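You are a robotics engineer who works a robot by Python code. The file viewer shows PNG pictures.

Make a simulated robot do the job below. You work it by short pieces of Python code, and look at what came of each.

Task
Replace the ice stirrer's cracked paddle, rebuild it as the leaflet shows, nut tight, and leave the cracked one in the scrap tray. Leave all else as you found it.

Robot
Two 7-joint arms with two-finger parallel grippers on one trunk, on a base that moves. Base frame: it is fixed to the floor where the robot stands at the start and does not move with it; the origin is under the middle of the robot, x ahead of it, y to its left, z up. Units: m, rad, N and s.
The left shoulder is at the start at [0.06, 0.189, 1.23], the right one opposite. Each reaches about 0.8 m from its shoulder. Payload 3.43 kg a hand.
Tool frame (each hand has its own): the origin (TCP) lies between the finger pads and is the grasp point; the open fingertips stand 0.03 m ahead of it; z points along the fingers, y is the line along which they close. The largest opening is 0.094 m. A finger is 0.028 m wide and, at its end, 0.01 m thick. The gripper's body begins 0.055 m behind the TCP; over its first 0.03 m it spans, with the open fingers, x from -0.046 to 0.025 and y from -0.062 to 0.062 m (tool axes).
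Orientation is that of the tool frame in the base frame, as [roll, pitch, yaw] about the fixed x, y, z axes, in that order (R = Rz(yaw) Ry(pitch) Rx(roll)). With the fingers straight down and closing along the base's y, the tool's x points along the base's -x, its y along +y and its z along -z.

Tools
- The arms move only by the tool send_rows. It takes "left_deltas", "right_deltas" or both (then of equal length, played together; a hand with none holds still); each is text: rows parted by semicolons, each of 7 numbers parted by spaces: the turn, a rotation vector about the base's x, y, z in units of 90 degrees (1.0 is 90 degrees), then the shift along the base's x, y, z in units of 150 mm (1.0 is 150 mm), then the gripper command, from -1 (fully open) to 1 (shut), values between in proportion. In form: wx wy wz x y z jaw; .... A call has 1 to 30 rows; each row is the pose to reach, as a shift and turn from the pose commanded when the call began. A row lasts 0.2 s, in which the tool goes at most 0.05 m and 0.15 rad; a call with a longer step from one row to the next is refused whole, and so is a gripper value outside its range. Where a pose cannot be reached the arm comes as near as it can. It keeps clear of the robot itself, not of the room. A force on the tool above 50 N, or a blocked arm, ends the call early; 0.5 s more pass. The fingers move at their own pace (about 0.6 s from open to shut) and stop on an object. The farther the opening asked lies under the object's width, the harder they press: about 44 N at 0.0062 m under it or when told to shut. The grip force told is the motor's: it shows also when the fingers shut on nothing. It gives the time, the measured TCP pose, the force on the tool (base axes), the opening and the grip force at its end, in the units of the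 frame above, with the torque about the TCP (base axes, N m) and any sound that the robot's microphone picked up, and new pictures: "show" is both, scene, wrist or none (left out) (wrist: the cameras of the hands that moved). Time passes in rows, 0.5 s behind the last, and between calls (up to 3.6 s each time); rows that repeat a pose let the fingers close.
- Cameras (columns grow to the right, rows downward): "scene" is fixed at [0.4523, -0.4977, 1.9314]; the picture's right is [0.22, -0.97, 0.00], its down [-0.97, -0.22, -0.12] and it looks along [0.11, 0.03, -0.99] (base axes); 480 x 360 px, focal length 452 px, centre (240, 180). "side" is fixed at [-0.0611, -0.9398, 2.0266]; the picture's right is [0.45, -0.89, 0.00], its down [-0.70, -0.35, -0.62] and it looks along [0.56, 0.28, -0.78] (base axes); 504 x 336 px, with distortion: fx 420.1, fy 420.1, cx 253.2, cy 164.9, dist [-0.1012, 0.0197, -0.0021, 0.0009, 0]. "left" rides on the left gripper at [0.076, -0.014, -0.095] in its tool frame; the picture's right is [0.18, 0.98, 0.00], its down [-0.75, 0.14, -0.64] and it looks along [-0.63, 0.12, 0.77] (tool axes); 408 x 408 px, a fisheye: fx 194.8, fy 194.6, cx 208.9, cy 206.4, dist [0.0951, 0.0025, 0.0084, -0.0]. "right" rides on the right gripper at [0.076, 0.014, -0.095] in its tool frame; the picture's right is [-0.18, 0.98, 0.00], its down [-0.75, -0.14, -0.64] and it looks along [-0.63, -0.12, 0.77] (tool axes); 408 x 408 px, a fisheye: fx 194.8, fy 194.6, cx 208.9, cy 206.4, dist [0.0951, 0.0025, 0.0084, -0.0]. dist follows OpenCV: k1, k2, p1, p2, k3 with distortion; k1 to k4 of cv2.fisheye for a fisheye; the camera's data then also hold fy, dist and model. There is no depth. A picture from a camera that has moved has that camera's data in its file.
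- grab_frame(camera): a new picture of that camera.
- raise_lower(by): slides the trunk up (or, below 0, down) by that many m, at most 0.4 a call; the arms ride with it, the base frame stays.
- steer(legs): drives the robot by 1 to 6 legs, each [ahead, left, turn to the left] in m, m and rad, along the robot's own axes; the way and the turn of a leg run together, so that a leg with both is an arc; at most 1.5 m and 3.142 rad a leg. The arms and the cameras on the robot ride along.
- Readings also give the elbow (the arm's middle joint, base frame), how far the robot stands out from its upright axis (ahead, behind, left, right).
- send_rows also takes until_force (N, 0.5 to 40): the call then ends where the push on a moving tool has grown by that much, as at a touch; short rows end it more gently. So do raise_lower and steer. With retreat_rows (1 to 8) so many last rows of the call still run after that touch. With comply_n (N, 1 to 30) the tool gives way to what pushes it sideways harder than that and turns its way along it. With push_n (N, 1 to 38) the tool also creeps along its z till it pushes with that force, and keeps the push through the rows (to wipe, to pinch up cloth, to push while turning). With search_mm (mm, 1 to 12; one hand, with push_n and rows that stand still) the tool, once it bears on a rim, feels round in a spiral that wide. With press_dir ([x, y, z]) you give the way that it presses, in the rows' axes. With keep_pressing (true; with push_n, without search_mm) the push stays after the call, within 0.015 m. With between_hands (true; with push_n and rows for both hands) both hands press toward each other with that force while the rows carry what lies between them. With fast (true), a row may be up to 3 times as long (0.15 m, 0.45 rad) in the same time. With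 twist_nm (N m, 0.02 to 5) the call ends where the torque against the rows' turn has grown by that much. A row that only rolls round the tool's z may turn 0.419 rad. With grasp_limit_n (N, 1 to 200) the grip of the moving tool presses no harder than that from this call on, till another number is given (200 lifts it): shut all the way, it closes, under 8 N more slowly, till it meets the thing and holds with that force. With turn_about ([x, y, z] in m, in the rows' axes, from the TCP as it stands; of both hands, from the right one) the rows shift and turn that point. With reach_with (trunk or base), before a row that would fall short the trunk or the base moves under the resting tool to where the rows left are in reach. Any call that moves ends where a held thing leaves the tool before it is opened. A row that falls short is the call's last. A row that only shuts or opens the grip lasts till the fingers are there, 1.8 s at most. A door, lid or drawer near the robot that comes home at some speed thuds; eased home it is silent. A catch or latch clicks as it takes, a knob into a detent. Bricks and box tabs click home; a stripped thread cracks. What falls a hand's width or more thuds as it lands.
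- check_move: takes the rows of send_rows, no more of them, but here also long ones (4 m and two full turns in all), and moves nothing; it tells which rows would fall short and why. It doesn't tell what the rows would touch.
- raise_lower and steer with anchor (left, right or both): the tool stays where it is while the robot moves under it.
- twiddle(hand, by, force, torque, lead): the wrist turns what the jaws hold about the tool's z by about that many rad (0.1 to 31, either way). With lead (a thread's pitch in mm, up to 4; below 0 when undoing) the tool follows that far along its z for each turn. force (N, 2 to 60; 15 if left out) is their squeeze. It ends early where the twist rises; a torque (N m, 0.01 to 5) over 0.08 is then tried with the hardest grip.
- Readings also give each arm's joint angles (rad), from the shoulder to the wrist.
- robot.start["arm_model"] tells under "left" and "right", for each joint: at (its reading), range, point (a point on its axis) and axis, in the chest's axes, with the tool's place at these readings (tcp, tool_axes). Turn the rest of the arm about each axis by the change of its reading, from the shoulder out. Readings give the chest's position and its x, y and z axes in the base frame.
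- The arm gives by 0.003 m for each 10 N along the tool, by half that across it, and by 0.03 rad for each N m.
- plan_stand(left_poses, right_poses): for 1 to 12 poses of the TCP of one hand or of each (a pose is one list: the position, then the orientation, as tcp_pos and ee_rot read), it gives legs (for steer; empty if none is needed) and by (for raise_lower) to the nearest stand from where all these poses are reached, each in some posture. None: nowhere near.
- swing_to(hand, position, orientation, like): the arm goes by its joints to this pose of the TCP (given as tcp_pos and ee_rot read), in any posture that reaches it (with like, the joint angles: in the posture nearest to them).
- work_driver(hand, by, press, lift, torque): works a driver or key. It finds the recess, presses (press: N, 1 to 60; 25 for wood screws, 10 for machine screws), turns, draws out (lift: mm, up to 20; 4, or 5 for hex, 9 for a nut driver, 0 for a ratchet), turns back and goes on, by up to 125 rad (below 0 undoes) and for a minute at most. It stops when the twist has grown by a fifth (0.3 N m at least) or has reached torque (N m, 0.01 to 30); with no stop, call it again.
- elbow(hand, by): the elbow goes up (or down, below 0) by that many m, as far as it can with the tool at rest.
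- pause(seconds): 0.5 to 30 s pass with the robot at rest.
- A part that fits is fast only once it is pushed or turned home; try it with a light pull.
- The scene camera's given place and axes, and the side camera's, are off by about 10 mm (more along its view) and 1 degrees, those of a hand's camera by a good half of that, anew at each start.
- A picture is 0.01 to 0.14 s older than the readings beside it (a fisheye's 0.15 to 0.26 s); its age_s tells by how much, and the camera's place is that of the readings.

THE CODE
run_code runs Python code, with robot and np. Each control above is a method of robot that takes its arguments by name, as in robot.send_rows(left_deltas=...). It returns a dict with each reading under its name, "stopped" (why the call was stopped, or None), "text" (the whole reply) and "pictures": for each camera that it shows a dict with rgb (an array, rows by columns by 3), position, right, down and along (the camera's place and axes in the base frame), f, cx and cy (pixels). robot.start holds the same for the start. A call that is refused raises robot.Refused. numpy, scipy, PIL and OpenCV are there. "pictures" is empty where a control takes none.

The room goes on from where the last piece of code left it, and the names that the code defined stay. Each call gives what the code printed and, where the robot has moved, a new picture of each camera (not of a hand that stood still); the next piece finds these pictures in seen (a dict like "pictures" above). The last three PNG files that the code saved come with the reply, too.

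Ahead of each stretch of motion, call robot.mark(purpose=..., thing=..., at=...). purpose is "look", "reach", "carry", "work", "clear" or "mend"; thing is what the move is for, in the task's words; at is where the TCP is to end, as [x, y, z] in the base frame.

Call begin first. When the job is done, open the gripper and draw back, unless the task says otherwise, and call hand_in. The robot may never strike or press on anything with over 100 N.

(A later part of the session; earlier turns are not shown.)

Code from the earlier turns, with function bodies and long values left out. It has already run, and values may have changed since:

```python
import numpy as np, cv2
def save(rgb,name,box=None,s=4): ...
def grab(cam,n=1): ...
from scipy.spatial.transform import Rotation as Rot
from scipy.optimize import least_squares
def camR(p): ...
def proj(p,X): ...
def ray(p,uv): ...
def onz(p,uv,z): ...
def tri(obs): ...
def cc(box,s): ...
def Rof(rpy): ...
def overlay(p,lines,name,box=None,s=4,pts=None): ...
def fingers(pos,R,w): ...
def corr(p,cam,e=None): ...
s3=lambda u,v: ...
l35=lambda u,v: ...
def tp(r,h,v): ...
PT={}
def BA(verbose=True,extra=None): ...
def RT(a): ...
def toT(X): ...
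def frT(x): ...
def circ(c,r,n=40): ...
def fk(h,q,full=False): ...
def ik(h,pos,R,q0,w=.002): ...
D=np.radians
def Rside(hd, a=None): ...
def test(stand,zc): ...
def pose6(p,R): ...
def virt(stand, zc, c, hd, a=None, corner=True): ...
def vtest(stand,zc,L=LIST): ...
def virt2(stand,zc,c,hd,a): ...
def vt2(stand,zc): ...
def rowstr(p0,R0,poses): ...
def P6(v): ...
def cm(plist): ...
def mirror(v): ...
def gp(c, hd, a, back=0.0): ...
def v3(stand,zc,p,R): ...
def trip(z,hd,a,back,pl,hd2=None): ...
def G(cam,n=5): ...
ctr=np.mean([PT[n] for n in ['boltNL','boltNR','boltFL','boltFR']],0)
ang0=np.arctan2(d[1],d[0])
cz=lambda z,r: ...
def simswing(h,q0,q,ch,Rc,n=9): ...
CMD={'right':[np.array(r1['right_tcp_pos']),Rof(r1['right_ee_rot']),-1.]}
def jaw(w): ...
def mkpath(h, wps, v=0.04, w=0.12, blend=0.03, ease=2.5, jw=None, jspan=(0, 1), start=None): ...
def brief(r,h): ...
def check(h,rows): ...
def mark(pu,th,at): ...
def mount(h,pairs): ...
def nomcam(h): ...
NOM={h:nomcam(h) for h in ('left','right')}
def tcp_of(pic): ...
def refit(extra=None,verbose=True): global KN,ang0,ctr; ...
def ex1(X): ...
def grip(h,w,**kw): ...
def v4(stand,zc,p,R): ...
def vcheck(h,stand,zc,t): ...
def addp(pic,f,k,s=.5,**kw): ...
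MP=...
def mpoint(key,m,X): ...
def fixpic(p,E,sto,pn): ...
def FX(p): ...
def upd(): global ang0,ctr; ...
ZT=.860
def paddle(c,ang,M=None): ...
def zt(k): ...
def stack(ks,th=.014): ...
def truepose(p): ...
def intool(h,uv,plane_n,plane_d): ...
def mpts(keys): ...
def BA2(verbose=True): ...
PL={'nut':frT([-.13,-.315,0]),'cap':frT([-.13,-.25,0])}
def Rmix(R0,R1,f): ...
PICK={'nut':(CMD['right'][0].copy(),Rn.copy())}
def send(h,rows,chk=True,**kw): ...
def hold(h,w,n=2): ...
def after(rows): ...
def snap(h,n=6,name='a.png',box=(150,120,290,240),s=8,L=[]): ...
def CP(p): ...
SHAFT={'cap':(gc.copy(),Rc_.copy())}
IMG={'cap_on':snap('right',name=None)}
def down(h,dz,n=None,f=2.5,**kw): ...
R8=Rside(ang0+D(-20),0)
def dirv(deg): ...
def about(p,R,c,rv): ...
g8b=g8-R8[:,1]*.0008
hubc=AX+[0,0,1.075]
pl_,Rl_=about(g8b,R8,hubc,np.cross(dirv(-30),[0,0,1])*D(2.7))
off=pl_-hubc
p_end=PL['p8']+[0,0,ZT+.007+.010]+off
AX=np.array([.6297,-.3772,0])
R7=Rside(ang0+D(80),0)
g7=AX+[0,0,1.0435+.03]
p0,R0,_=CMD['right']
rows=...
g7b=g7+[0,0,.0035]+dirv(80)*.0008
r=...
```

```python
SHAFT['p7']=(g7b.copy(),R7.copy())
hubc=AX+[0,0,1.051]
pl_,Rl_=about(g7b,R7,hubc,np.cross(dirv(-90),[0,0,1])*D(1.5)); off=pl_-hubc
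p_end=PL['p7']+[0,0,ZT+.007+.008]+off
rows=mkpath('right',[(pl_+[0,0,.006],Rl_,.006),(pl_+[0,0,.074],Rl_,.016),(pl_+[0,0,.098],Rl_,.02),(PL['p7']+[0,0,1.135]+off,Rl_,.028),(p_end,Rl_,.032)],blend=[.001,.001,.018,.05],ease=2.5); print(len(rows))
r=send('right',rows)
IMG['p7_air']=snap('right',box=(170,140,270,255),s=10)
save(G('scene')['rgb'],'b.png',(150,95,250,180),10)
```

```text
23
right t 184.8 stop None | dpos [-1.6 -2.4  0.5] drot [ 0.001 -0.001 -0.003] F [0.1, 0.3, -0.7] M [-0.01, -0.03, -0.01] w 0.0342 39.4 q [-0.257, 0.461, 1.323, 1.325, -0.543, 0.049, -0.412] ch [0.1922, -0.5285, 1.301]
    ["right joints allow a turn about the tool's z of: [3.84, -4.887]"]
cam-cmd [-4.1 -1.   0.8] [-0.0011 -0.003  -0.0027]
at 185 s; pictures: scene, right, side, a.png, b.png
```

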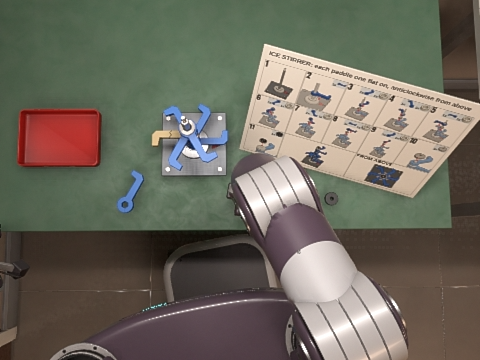

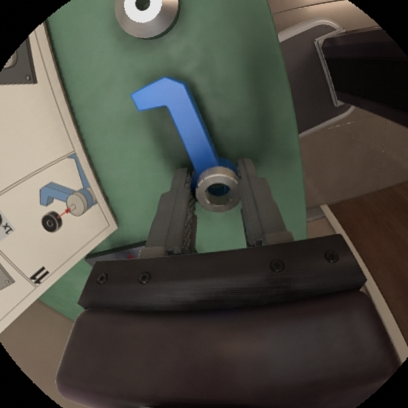

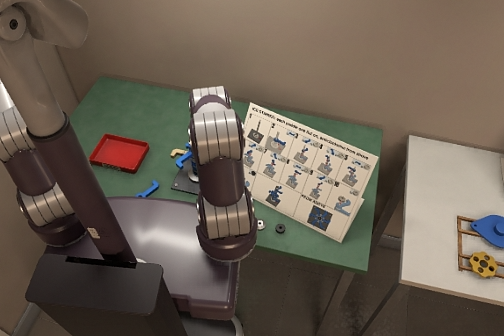

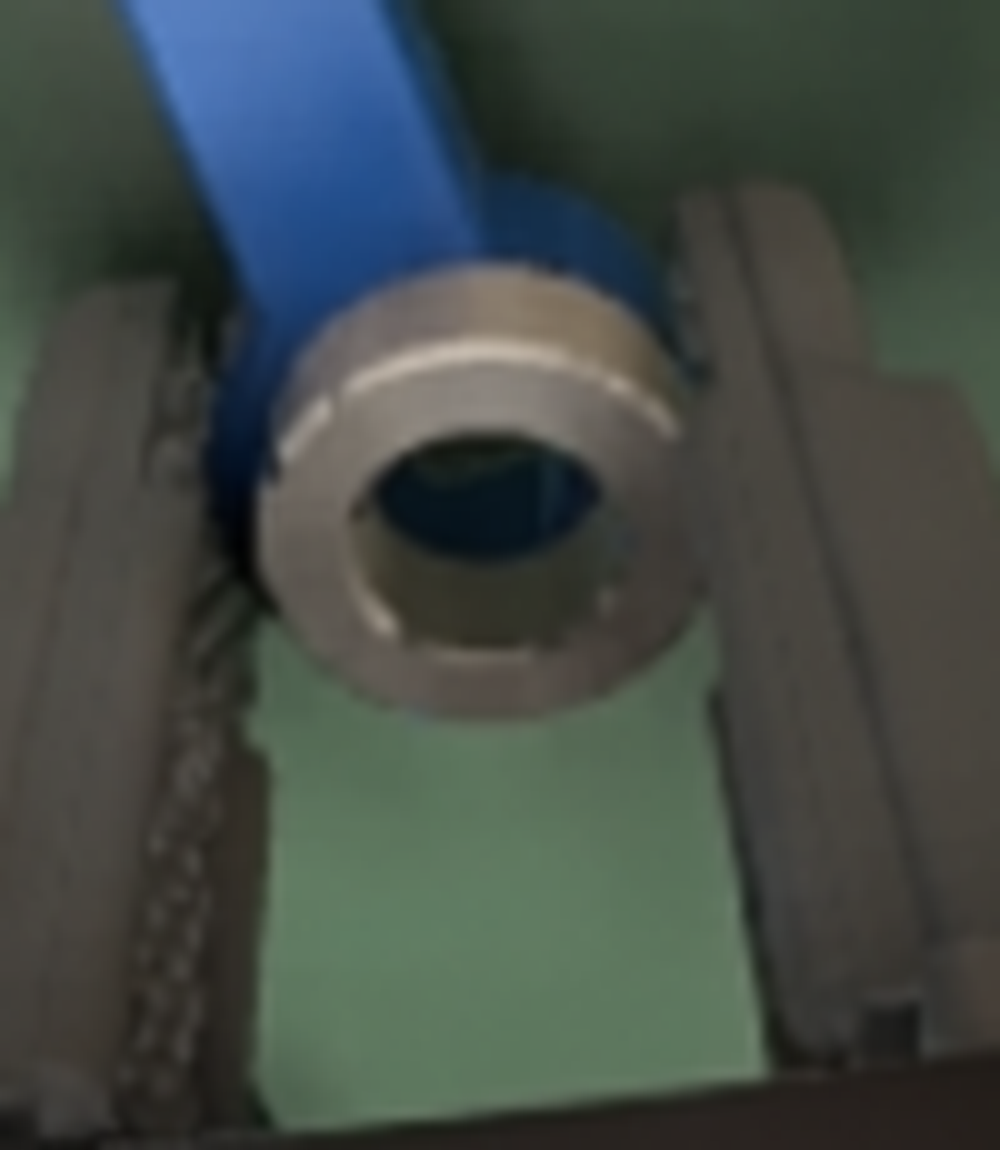

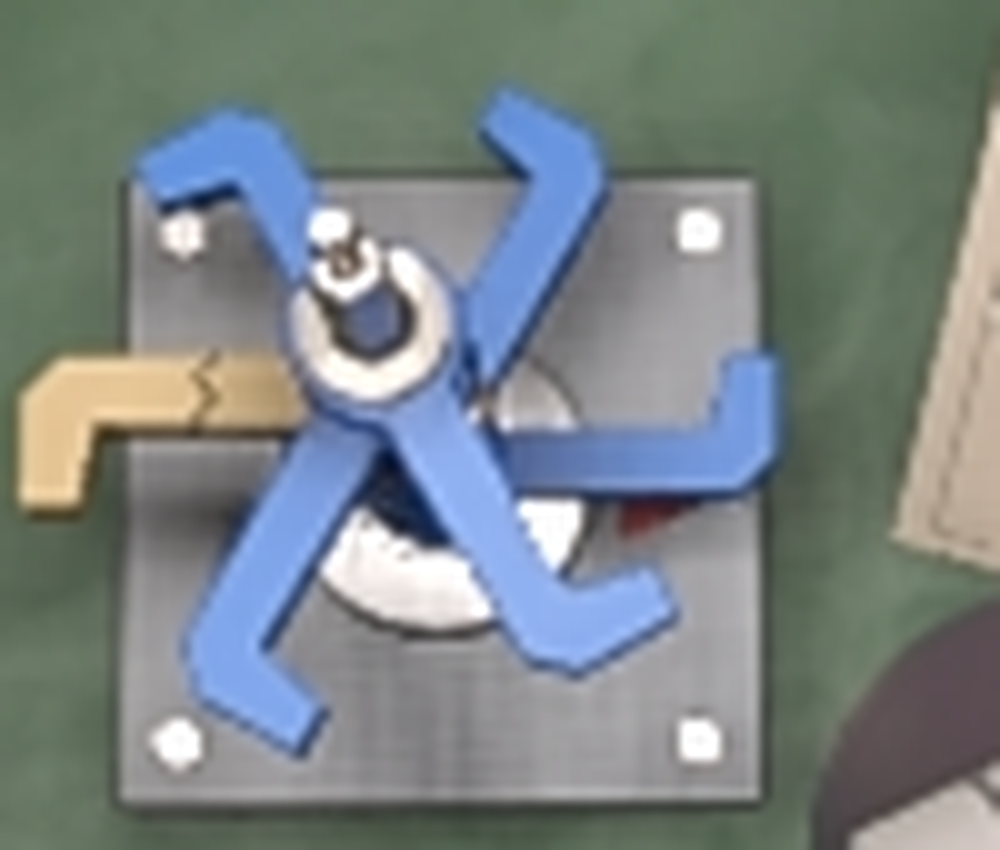

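```python
r=down('right',.012,f=4)
PICK['p7']=(CMD['right'][0].copy(),CMD['right'][1].copy()); print('hub bottom at',CMD['right'][0][2]-off[2]-.007)
assert r['stopped']
IMG['p7_touch']=snap('right',name='b.png',box=(120,60,270,230),s=7)
mark('clear','seventh paddle and its spacer',CMD['right'][0]+[0,0,.05])
r=send('right',[(CMD['right'][0],CMD['right'][1],jaw(w)) for w in (.037,.05)],chk=False)
IMG['p7_tab']=snap('right',name='a.png',box=(120,60,270,230),s=7)
```

```text
right t 186.8 stop stopped in row 6 (right hand): the force on the tool changed by as much as was asked; the commanded pose now lies on the row's line, as far along as the tool got | dpos [-1.  -1.2 -0.1] drot [-0.001 -0.003 -0.003] F [0.0, -0.5, 0.3] M [-0.03, -0.03, -0.01] w 0.0342 39.0 q [-0.257, 0.497, 1.339, 1.271, -0.546, 0.052, -0.407] ch [0.1923, -0.5284, 1.3009]
    ["right joints allow a turn about the tool's z of: [3.84, -4.887]", "stopped in row 6 (right hand): the force on the tool changed by as much as was asked; the commanded pose now lies on the row's line, as far along as the tool got"]
STOPPED at [ 0.5326 -0.5245  0.8915] off line 0.0019240167004475187
hub bottom at 0.8585772128437806
cam-cmd [-2.1 -1.   0.1] [-0.0011 -0.0036 -0.0035]
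right t 187.6 stop None | dpos [-2.  -1.  -1.1] drot [-0.004 -0.    -0.003] F [-0.9, -0.2, 0.2] M [0.0, 0.02, -0.01] w 0.0499 0.1 q [-0.26, 0.503, 1.33, 1.274, -0.545, 0.052, -0.408] ch [0.1922, -0.5284, 1.301]
    ['left_mean force: [-0.15, -0.12, -0.11]', 'right_mean force: [-0.14, 0.24, -0.06]', "right joints allow a turn about the tool's z of: [3.84, -4.887]"]
cam-cmd [-1.6 -0.3 -1.4] [-0.0038 -0.0002 -0.0011]
at 188 s; pictures: scene, right, side, b.png, a.png
```

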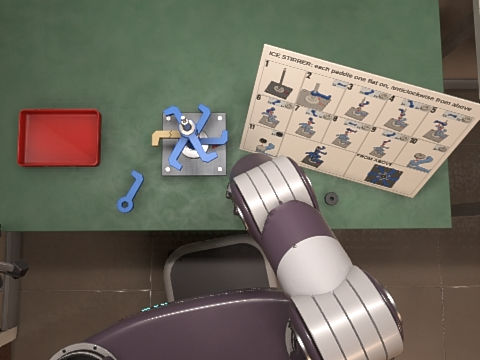

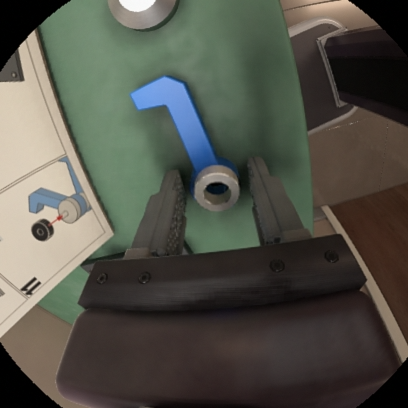

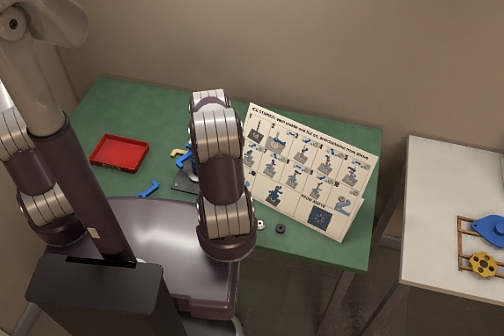

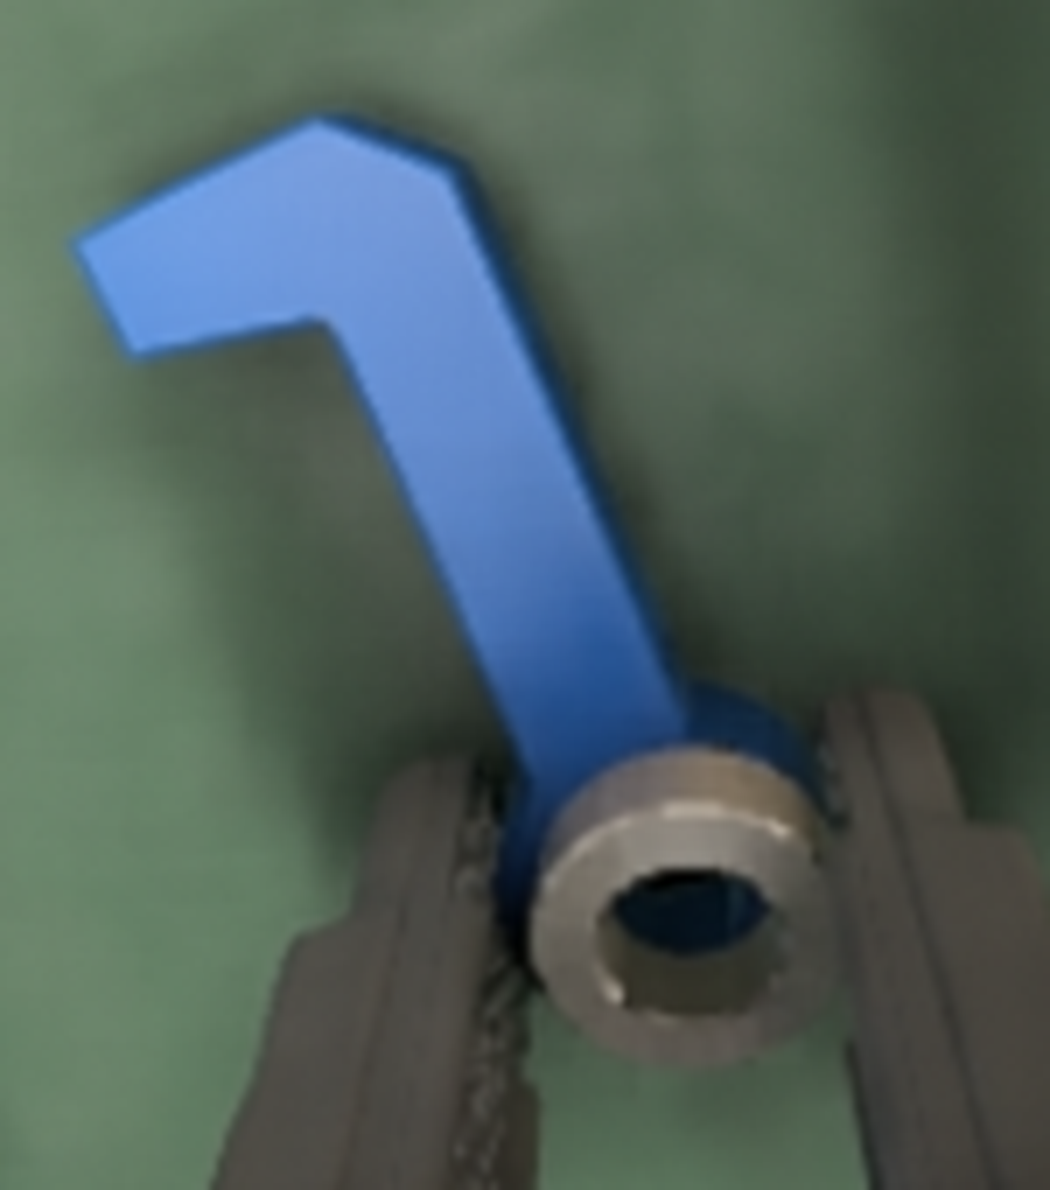

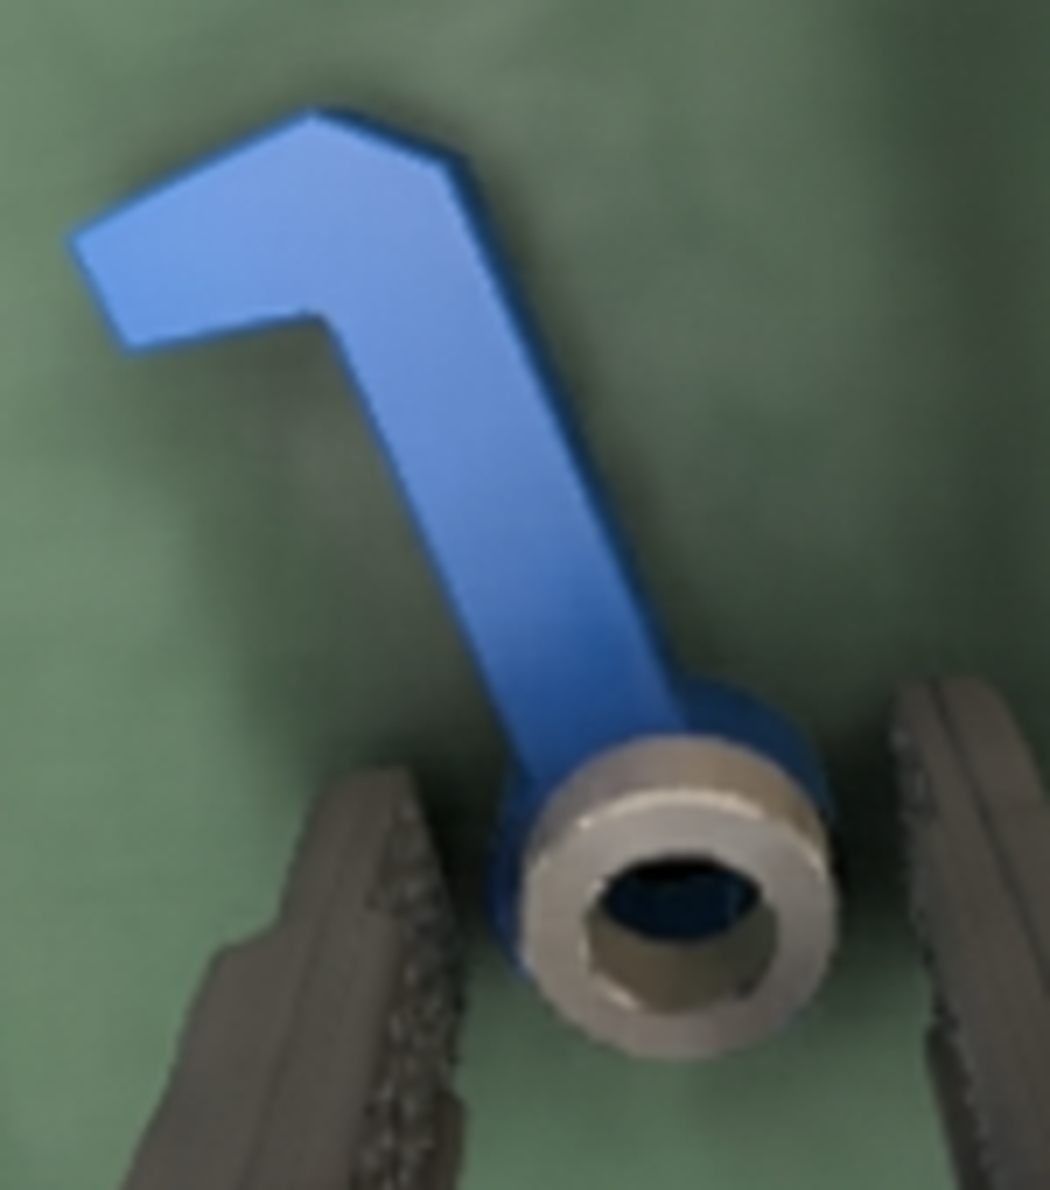

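```python
def armgrip(c,z,hd,a=12,back=.043):
    # c: hub axis (xy), z: height of the lowest fingertip corner, hd: heading in table degrees
    R=Rside(ang0+D(hd),D(a)); tip=np.array([c[0],c[1],z+.014*np.sin(D(a))])-back*dirv(hd)
    return tip-R@[0,0,.03],R
AX=np.array([.6300,-.3768,0])
g6,R6=armgrip(AX,1.0195,30)
PL['p6']=frT([-.108,-.04,0]); PL['p5']=frT([-.108,.045,0])
p0,R0,_=CMD['right']; Rv=Rside(ang0+D(80),0)
rows=mkpath('right',[(p0+[0,0,.06],Rv,.03),(frT([-.11,-.11,1.10]),Rside(ang0+D(60),0)),(g6+[-.01,-.01,.085],R6),(g6,R6,.018)],blend=[.03,.06,.03],jw=jaw(.034),jspan=(.3,.8)); print(len(rows))
# look ahead: whole trip
ahead=[(g6+[0,0,.115],R6),armgrip(PL['p6'],1.13,-15),armgrip(PL['p6'],ZT+.003,-30),armgrip(PL['p6'],ZT+.06,-30),armgrip(AX-.03*dirv(-30),1.06,-30),armgrip(AX,.994,-30),armgrip(AX,1.135,-30),armgrip(PL['p5'],1.13,-30),armgrip(PL['p5'],ZT+.003,-30)]
print(check('right',rows[1::2]+[rows[-1]]+[(p,R,-1) for p,R in ahead]))
for p,R,j in rows:
    tips=np.array([toT(p+R@[x,y,.03]) for x in(-.014,.014) for y in(-.035,.035)]); box=toT(p+R@[-.046,0,-.055])
    print(toT(p),'tip minz %.3f'%tips[:,2].min(),'box r %.3f z %.3f'%(np.hypot(*box[:2]),box[2]))
```

```text
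18
True
[-0.1249 -0.1235  0.8972] tip minz 0.867 box r 0.140 z 0.951
[-0.1249 -0.1235  0.9143] tip minz 0.884 box r 0.140 z 0.969
[-0.1245 -0.1232  0.9414] tip minz 0.911 box r 0.140 z 0.996
[-0.1224 -0.1213  0.9758] tip minz 0.946 box r 0.136 z 1.031
[-0.1187 -0.1179  1.0135] tip minz 0.983 box r 0.128 z 1.068
[-0.1149 -0.1145  1.0511] tip minz 1.021 box r 0.121 z 1.106
[-0.1067 -0.1047  1.0865] tip minz 1.057 box r 0.106 z 1.142
[-0.098  -0.0933  1.1026] tip minz 1.072 box r 0.093 z 1.159
[-0.0887 -0.0807  1.1131] tip minz 1.082 box r 0.079 z 1.171
[-0.0775 -0.0654  1.121 ] tip minz 1.089 box r 0.062 z 1.181
[-0.0662 -0.0499  1.1279] tip minz 1.096 box r 0.046 z 1.190
[-0.0571 -0.038   1.1274] tip minz 1.095 box r 0.035 z 1.191
[-0.0505 -0.0304  1.1148] tip minz 1.083 box r 0.025 z 1.178
[-0.0478 -0.0284  1.0981] tip minz 1.066 box r 0.022 z 1.161
[-0.0454 -0.0269  1.0812] tip minz 1.049 box r 0.019 z 1.145
[-0.0432 -0.0255  1.0652] tip minz 1.033 box r 0.017 z 1.129
[-0.0418 -0.0245  1.0551] tip minz 1.023 box r 0.015 z 1.118
[-0.0413 -0.0242  1.0518] tip minz 1.020 box r 0.014 z 1.115
at 188 s; pictures: scene, side
```

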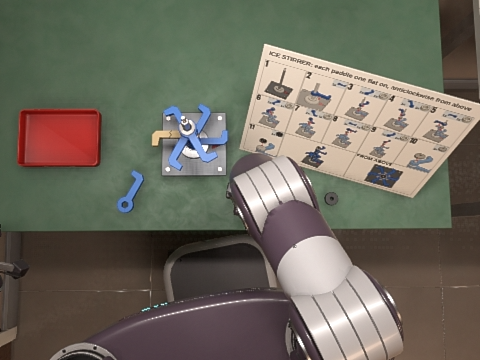

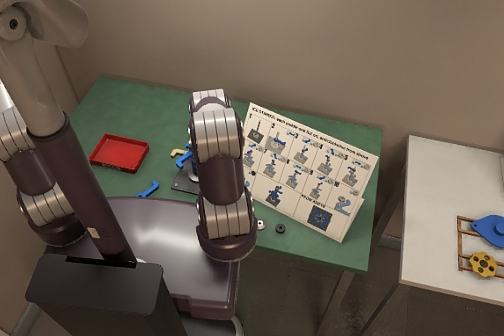

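```python
mark('reach','sixth paddle and its spacer',g6)
r=send('right',rows)
def sring(z,r=.0145): return circ(AX+[0,0,z],r)
def pad(k,z): return paddle(AX+[0,0,z],ang0+D(-90+60*(k-1)))
S17=snap('right',L=pad(6,1.031)+pad(5,1.005)[:1]+pad(4,.98)[:1]+[(sring(1.044),'lime')]+fingers(g6,R6,.034),box=(140,90,300,270),s=7)
```

```text
right t 191.9 stop None | dpos [-0.6 -1.6 -0.4] drot [-0.005  0.003 -0.001] F [0.0, -0.9, -0.1] M [-0.01, 0.0, 0.01] w 0.0338 0.1 q [-0.387, 0.749, 0.024, 2.133, -0.312, 0.035, 0.36] ch [0.1922, -0.5281, 1.301]
    ["right joints allow a turn about the tool's z of: [2.793, -3.84]"]
cam-cmd [-1.  -2.1 -1.3] [-0.0064  0.0019  0.0012]
at 192 s; pictures: scene, right, side, a.png
```

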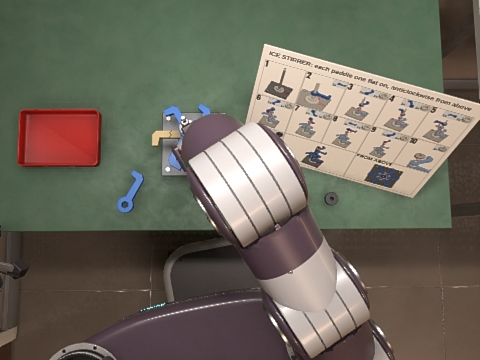

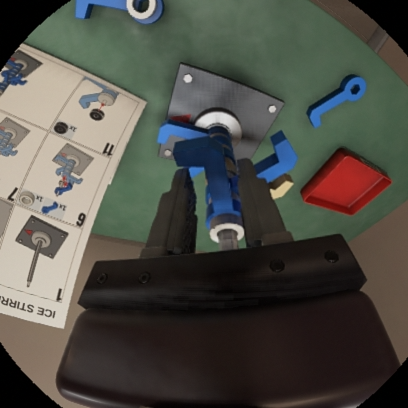

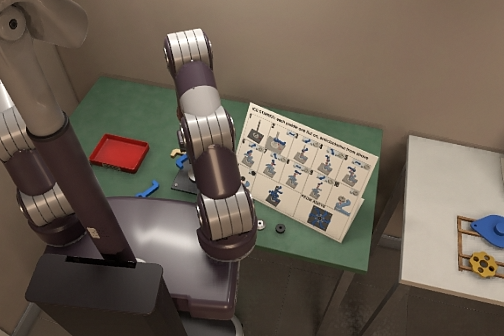

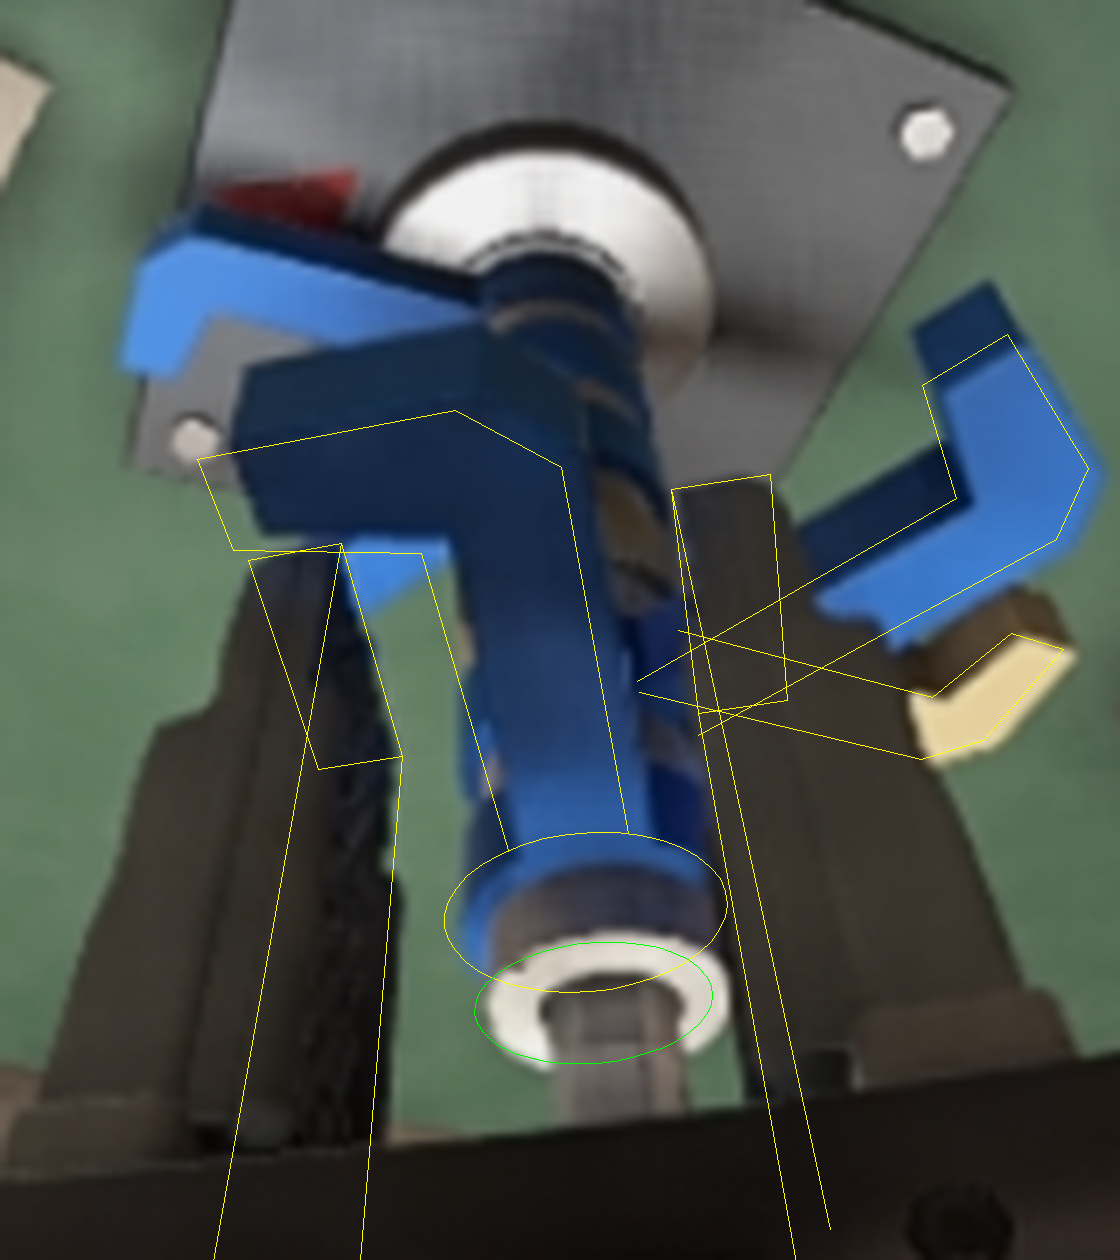

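```python
def campose(h,pos,R):
    q=corr(NOM[h],h); o=dict(q); o['position']=pos+R@q['position']; o['right'],o['down'],o['along']=camR(q)@R.T; return o
def posefit(pic,obs,sp=.002,sr=.005,verbose=True):
    h=pic['cam']; p0,R0=pic['cmd']; X=np.array([mpoint(k,MP,PT) if not isinstance(k,np.ndarray) else k for k,uv in obs]); U=np.array([uv for k,uv in obs])
    def f(x): return np.r_[((proj(campose(h,p0+x[:3],Rot.from_rotvec(x[3:]).as_matrix()@R0),X)-U)/.4).ravel(),x[:3]/sp,x[3:]/sr]
    s=least_squares(f,np.zeros(6),x_scale=.01,loss='soft_l1'); x=s.x; sd_=np.sqrt(np.diag(np.linalg.inv(s.jac.T@s.jac)))
    if verbose: print('pose-cmd mm',np.round(x[:3]*1000,1),'+-',np.round(sd_[:3]*1000,1),'rot',np.round(x[3:],4),'rms px %.2f'%(np.sqrt(np.mean(s.fun[:-6]**2))*.4))
    pic['true']=(p0+x[:3],Rot.from_rotvec(x[3:]).as_matrix()@R0); return pic['true']
def TP(pic):
    o=campose(pic['cam'],*pic['true']); o['rgb']=pic['rgb']; return o
overlay(CP(S17),[],'a.png',(100,55,300,205),7,pts=mpts([(k,n) for k in(5,4,1) for n in 'ABCDE']+['boltNR','boltNL','boltFR','cornNR','cornNL','cornFR','leafBL','leafBack']))
```

```text
at 192 s; pictures: a.png
```

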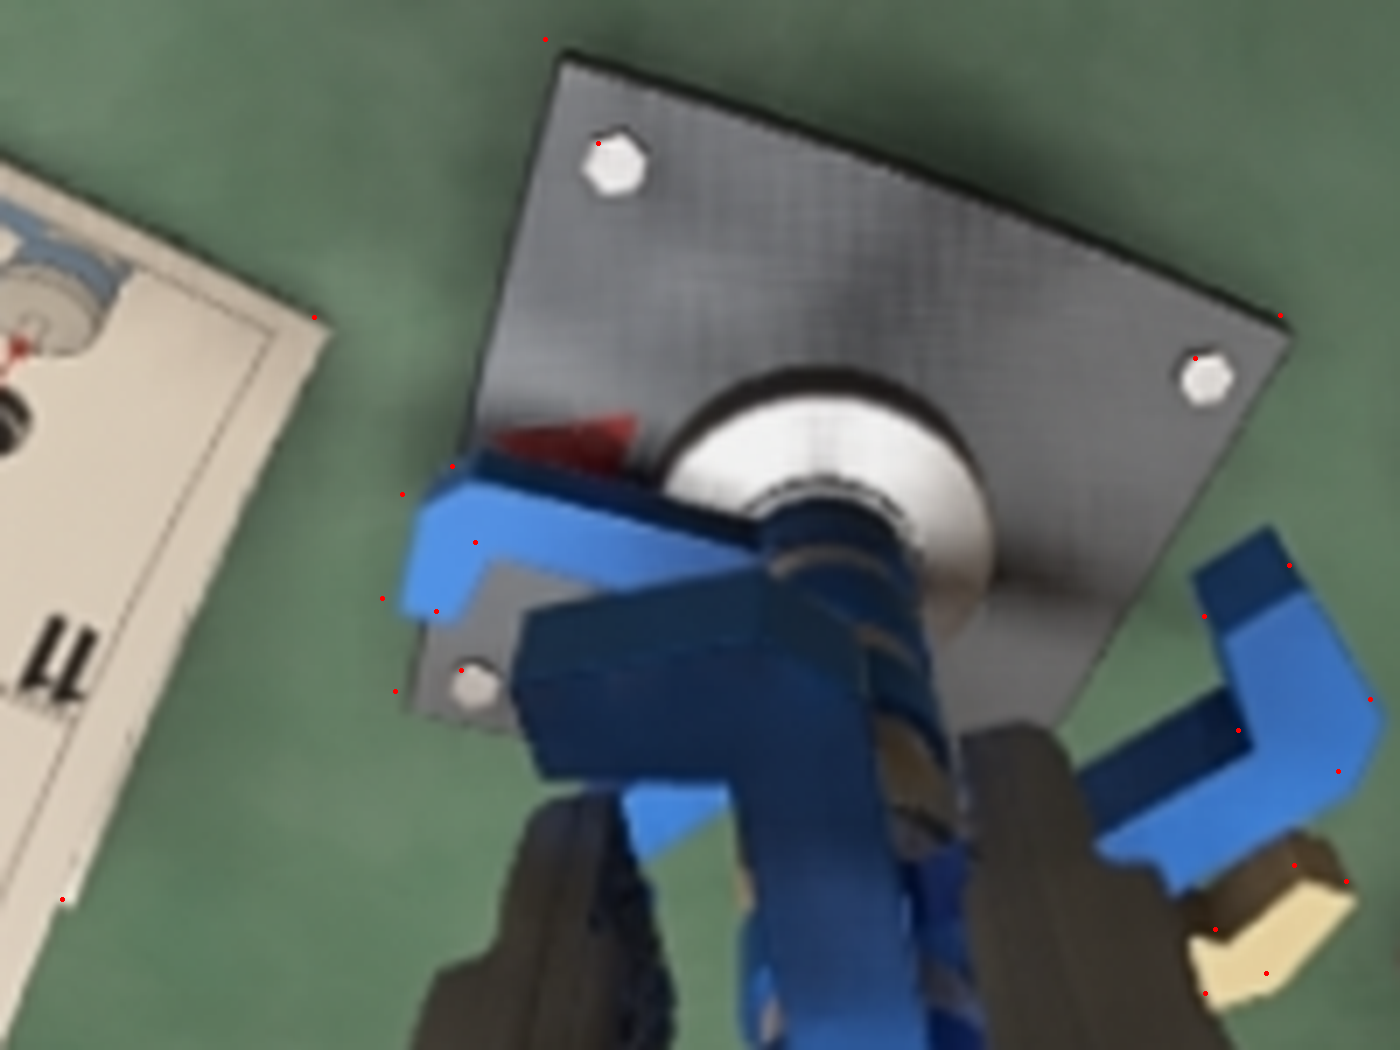

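```python
k_=cc((100,55),7); m_=cc((140,90),7)
obs=[('boltNR',k_(615,165)),('boltNL',k_(1206,378)),('boltFR',k_(475,686)),('cornNR',k_(563,62)),('cornNL',k_(1293,338)),('cornFR',k_(407,710)),('leafBL',k_(333,333)),('leafBack',k_(74,912)),
 ((1,'A'),k_(492,558)),((1,'B'),k_(452,626)),((1,'C'),k_(400,612)),((1,'D'),k_(420,510)),((1,'E'),k_(470,483)),
 ((4,'A'),k_(1225,944)),((4,'B'),k_(1303,880)),((4,'C'),k_(1357,898)),((4,'D'),k_(1277,990)),((4,'E'),k_(1215,1010)),
 ((5,'A'),k_(1255,750)),((5,'B'),k_(1224,637)),((5,'C'),k_(1305,589)),((5,'D'),k_(1386,718)),((5,'E'),k_(1354,789))]
pt,Rt_=posefit(S17,obs)
def fitpaddle(cam,pts_,c0,a0,prior=(.001,.001,.003,.03,.05,.02),circles=[]):
    # unknown: hub top centre, yaw, droop (tip down), roll
    def tf(x):
        return c0+x[:3],RT(a0+x[3])@Rot.from_euler('yx',[x[4],x[5]]).as_matrix()
    def f(x):
        c,Q=tf(x); r=[]
        for n,uv in pts_:
            v=np.array([MP[n+'x'],MP[n+'y'],0]) if isinstance(n,str) else np.array(n)
            r+=list((proj(cam,c+Q@v)[0]-uv)/.4)
        for rad,dz,uvs in circles:
            C=proj(cam,circ([0,0,dz],rad,720)@Q.T+c)
            for uv in uvs:
                i=np.argmin(np.linalg.norm(C-uv,axis=1)); t=C[(i+1)%719]-C[(i-1)%719]; t/=np.linalg.norm(t); r.append(((uv-C[i])@[t[1],-t[0]])/.4)
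        return np.r_[r,x/np.array(prior)]
    s=least_squares(f,np.zeros(6),x_scale=.01,diff_step=None); sd_=np.sqrt(np.diag(np.linalg.inv(s.jac.T@s.jac)))
    print('hub',c0+s.x[:3],'+-',np.round(sd_[:3]*1000,1),'yaw,droop,roll deg',np.round(np.degrees(s.x[3:]),1),'+-',np.round(np.degrees(sd_[3:]),1),'rms %.2f'%(np.sqrt(np.mean(s.fun[:-6]**2))*.4))
    return tf(s.x)
def paddleQ(c,Q,dz=0):
    return [L@Q.T+c for L in paddle(np.array([0,0,dz]),0)]
c6,Q6=fitpaddle(TP(S17),[('A',k_(727,784)),('B',k_(545,779)),('C',k_(511,686)),('D',k_(762,640)),('E',k_(868,698)),((.0165,-.007,0),m_(645,836)),((.0165,.007,0),m_(522,850))],ctr+[0,0,1.031],ang0+D(210),prior=(.0007,.0007,.003,.03,.05,.02),circles=[(.018,0,[np.array(m_(459,925))])])
overlay(TP(S17),paddleQ(c6,Q6)+[(x,'cyan') for x in paddleQ(c6,Q6,-.014)]+[(cz(c6[2]+.012,.0145),'lime')],'a.png',(140,120,300,260),7)
print('hub in tool',Rt_.T@(c6-pt),'dir',Rt_.T@Q6[:,0])
```

```text
pose-cmd mm [-0.4 -3.3 -0.1] +- [0.3 0.5 0.3] rot [-0.006   0.0076  0.0022] rms px 0.21
hub [ 0.6292 -0.378   1.0306] +- [0.4 0.3 0.5] yaw,droop,roll deg [-0.3  2.3 -0.1] +- [0.2 0.5 0.7] rms 0.22
hub in tool [-0.0452  0.0017  0.0306] dir [ 0.9873  0.0081 -0.1587]
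at 192 s; pictures: a.png
```

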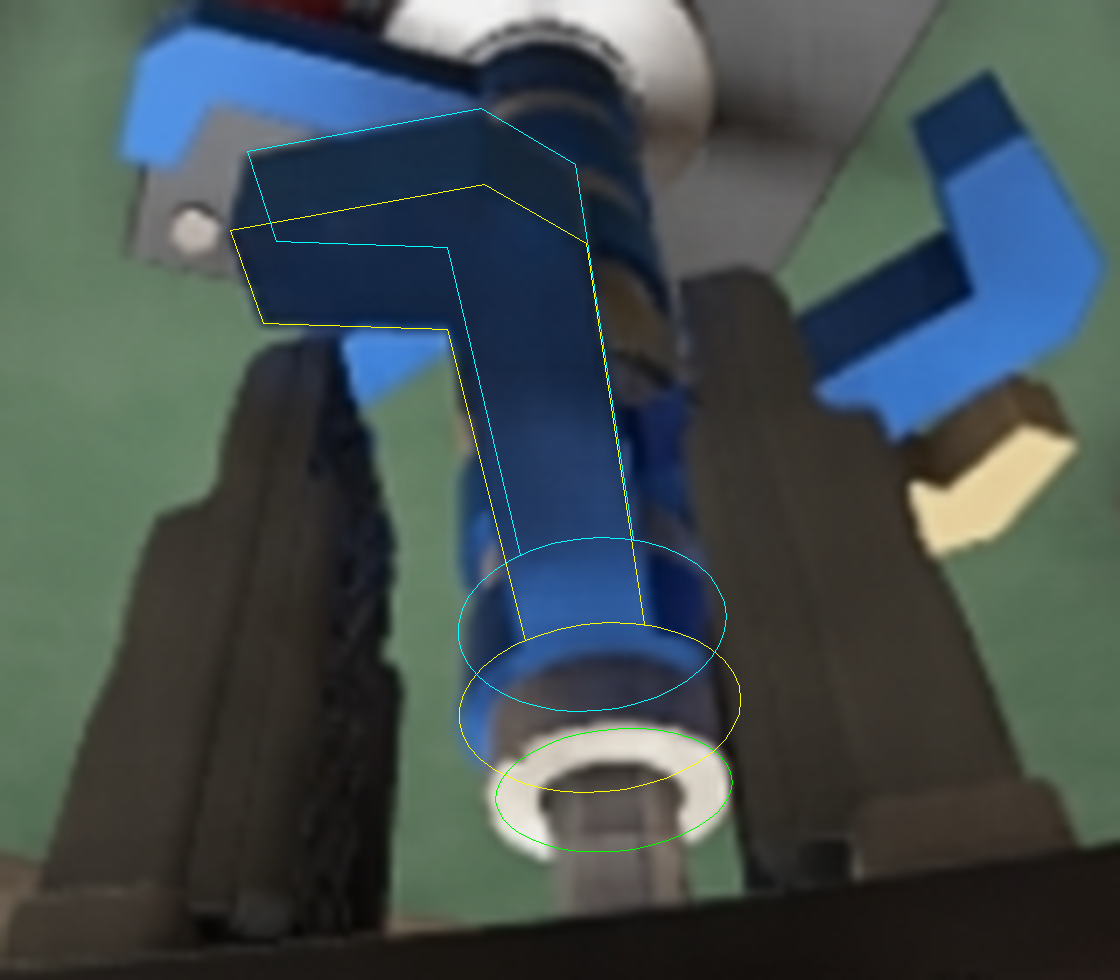

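```python
g6b=g6+R6[:,1]*.002+[0,0,-.0025]
mark('carry','sixth paddle and its spacer',armgrip(PL['p6'],ZT+.003,-30)[0])
r=send('right',[(g6b,R6,jaw(.026)),(g6b,R6,jaw(.018)),(g6b,R6,jaw(.009)),(g6b,R6,jaw(.007)),(g6b,R6,jaw(.007))],chk=False)
IMG['p6_on']=snap('right',box=(140,120,300,260),s=7)
```

```text
right t 193.4 stop None | dpos [-0.4 -2.6 -1.6] drot [-0.006 -0.003 -0.002] F [-0.3, -1.1, 1.6] M [0.03, -0.05, -0.04] w 0.014 33.3 q [-0.396, 0.677, 0.171, 2.047, -0.421, 0.04, 0.475] ch [0.192, -0.5283, 1.301]
    ['left_mean force: [0.1, -0.06, -0.45]', 'right_mean force: [-0.2, -0.26, 1.03]', "right joints allow a turn about the tool's z of: [2.967, -4.189]"]
cam-cmd [-2.  -1.7 -1.5] [-0.0048 -0.0035 -0.0023]
at 193 s; pictures: scene, right, side, a.png
```

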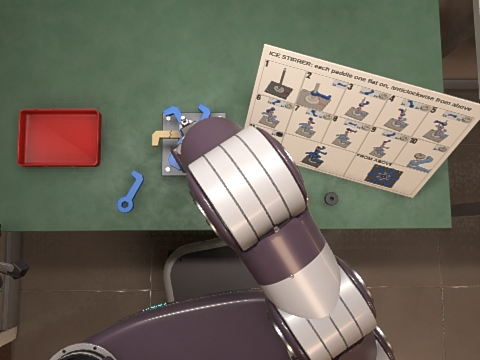

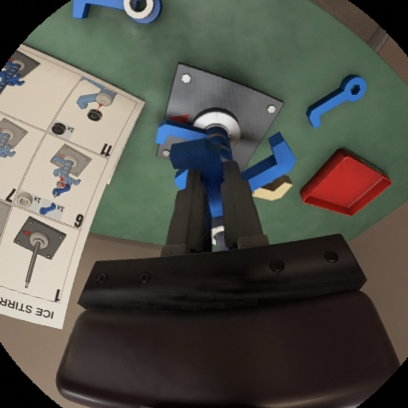

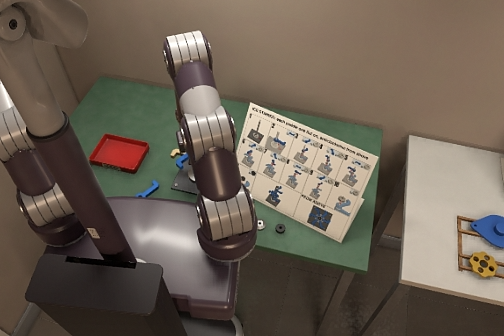

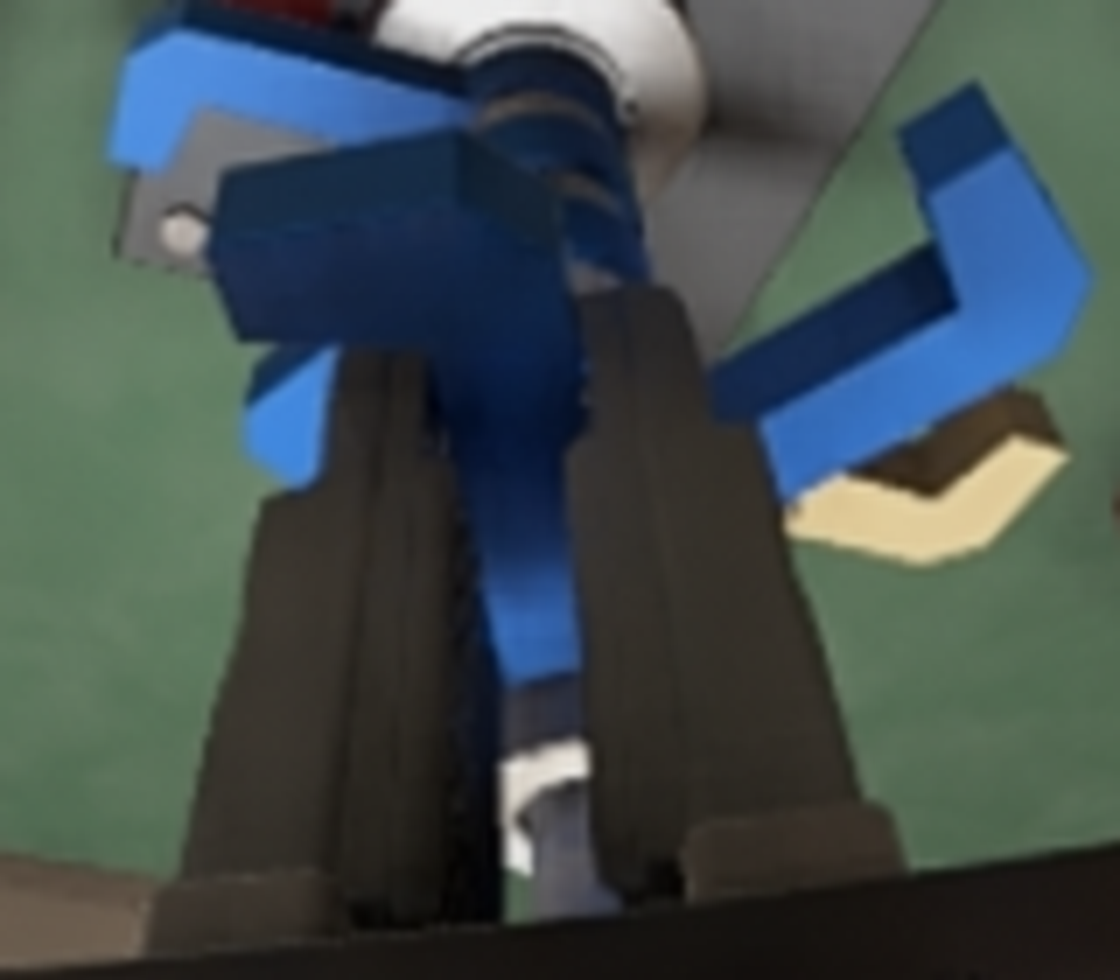

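```python
SHAFT['p6']=(g6b.copy(),R6.copy())
hubc=np.array([AX[0],AX[1],1.0236])
pl_,Rl_=about(g6b,R6,hubc,np.cross(dirv(210),[0,0,1])*D(2.2)); off=pl_-hubc
def carried(c,turn): Q=RT(D(turn)); return np.array(c)+Q@off,Q@Rl_
top=1.135
wp=[(*carried(hubc+[0,0,.006],0),.005),(*carried([AX[0],AX[1],1.124],0),.014),(*carried([AX[0],AX[1],top+.008],-8),.014),(*carried(PL['p6']+[0,0,top],-60),.016),(*carried(PL['p6']+[0,0,ZT+.007+.008],-60),.025)]
rows=mkpath('right',wp,blend=[.001,.001,.01,.04],w=.09,ease=2.5); print(len(rows))
for p,R,j in rows[8:26]:
    c=p+R@Rl_.T@(-off); print(toT(c))
print(check('right',rows))
```

```text
33
[0.0014 0.0004 1.1144]
[0.0014 0.0004 1.1277]
[0.0005 0.0001 1.1387]
[-0.0053 -0.0025  1.1423]
[-0.0145 -0.0065  1.1416]
[-0.0241 -0.0106  1.1409]
[-0.0341 -0.0147  1.1401]
[-0.0445 -0.0188  1.1393]
[-0.0552 -0.0229  1.1385]
[-0.0663 -0.0269  1.1376]
[-0.0766 -0.0309  1.1357]
[-0.0859 -0.0347  1.1326]
[-0.0943 -0.0384  1.1283]
[-0.1047 -0.0401  1.1151]
[-0.108  -0.04    1.0908]
[-0.108  -0.04    1.0661]
[-0.108  -0.04    1.0415]
[-0.108  -0.04    1.0168]
True
at 193 s; pictures: scene, side
```

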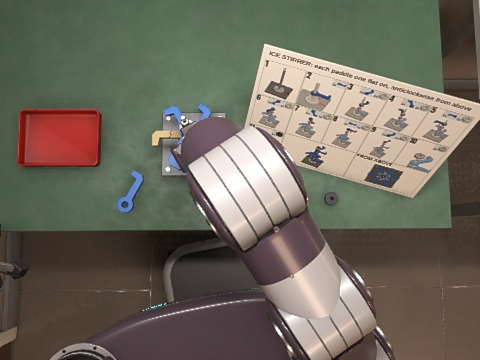

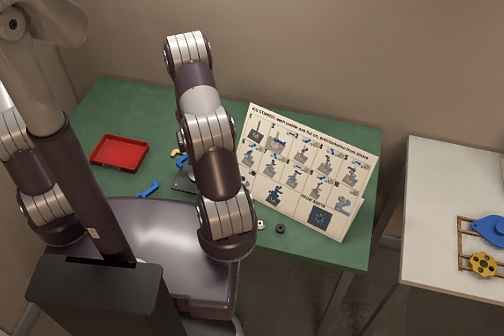

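```python
def smooth(h,rows,n=1,keep=0):
    P=[CMD[h][0]]+[x[0] for x in rows]; Rs=[CMD[h][1]]+[x[1] for x in rows]
    for _ in range(n):
        P2=list(P); R2=list(Rs)
        for i in range(1+keep,len(P)-1):
            P2[i]=.25*P[i-1]+.5*P[i]+.25*P[i+1]; R2[i]=Rot.from_matrix([Rs[i-1],Rs[i],Rs[i+1]]).mean(weights=[1,2,1]).as_matrix()
        P,Rs=P2,R2
    return [(P[i+1],Rs[i+1],rows[i][2]) for i in range(len(rows))]
wp=[(*carried(hubc+[0,0,.006],0),.006),(*carried([AX[0],AX[1],1.128],0),.016),(*carried([AX[0],AX[1],top+.008],-8),.015),(*carried(PL['p6']+[0,0,top],-60),.016),(*carried(PL['p6']+[0,0,ZT+.007+.008],-60),.027)]
rows=smooth('right',mkpath('right',wp,blend=[.001,.001,.007,.04],w=.1,ease=2.3),1,2); print(len(rows))
for p,R,j in rows[6:14]: print(toT(p+R@Rl_.T@(-off)))
assert len(rows)<=30
r=send('right',rows)
IMG['p6_air']=snap('right',box=(140,120,300,260),s=7)
save(G('scene')['rgb'],'b.png',(110,95,280,235),7)
```

```text
30
[0.0014 0.0004 1.1007]
[0.0014 0.0004 1.1162]
[0.0012 0.0003 1.1297]
[-0.0011 -0.0007  1.1385]
[-0.0077 -0.0036  1.1416]
[-0.0176 -0.0078  1.1414]
[-0.0284 -0.0124  1.1405]
[-0.0398 -0.017   1.1396]
right t 199.8 stop None | dpos [-2.5 -1.9 -2. ] drot [-0.005 -0.    -0.001] F [0.1, 0.0, -0.5] M [0.01, -0.03, -0.01] w 0.0139 32.0 q [-0.719, 0.592, 1.136, 1.328, -1.218, 0.182, 2.637] ch [0.1924, -0.528, 1.2967]
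    ["right joints allow a turn about the tool's z of: [1.047, -6.283]"]
cam-cmd [-3.1 -1.3 -2.4] [-0.0037  0.0021 -0.0011]
at 200 s; pictures: scene, right, side, a.png, b.png
```

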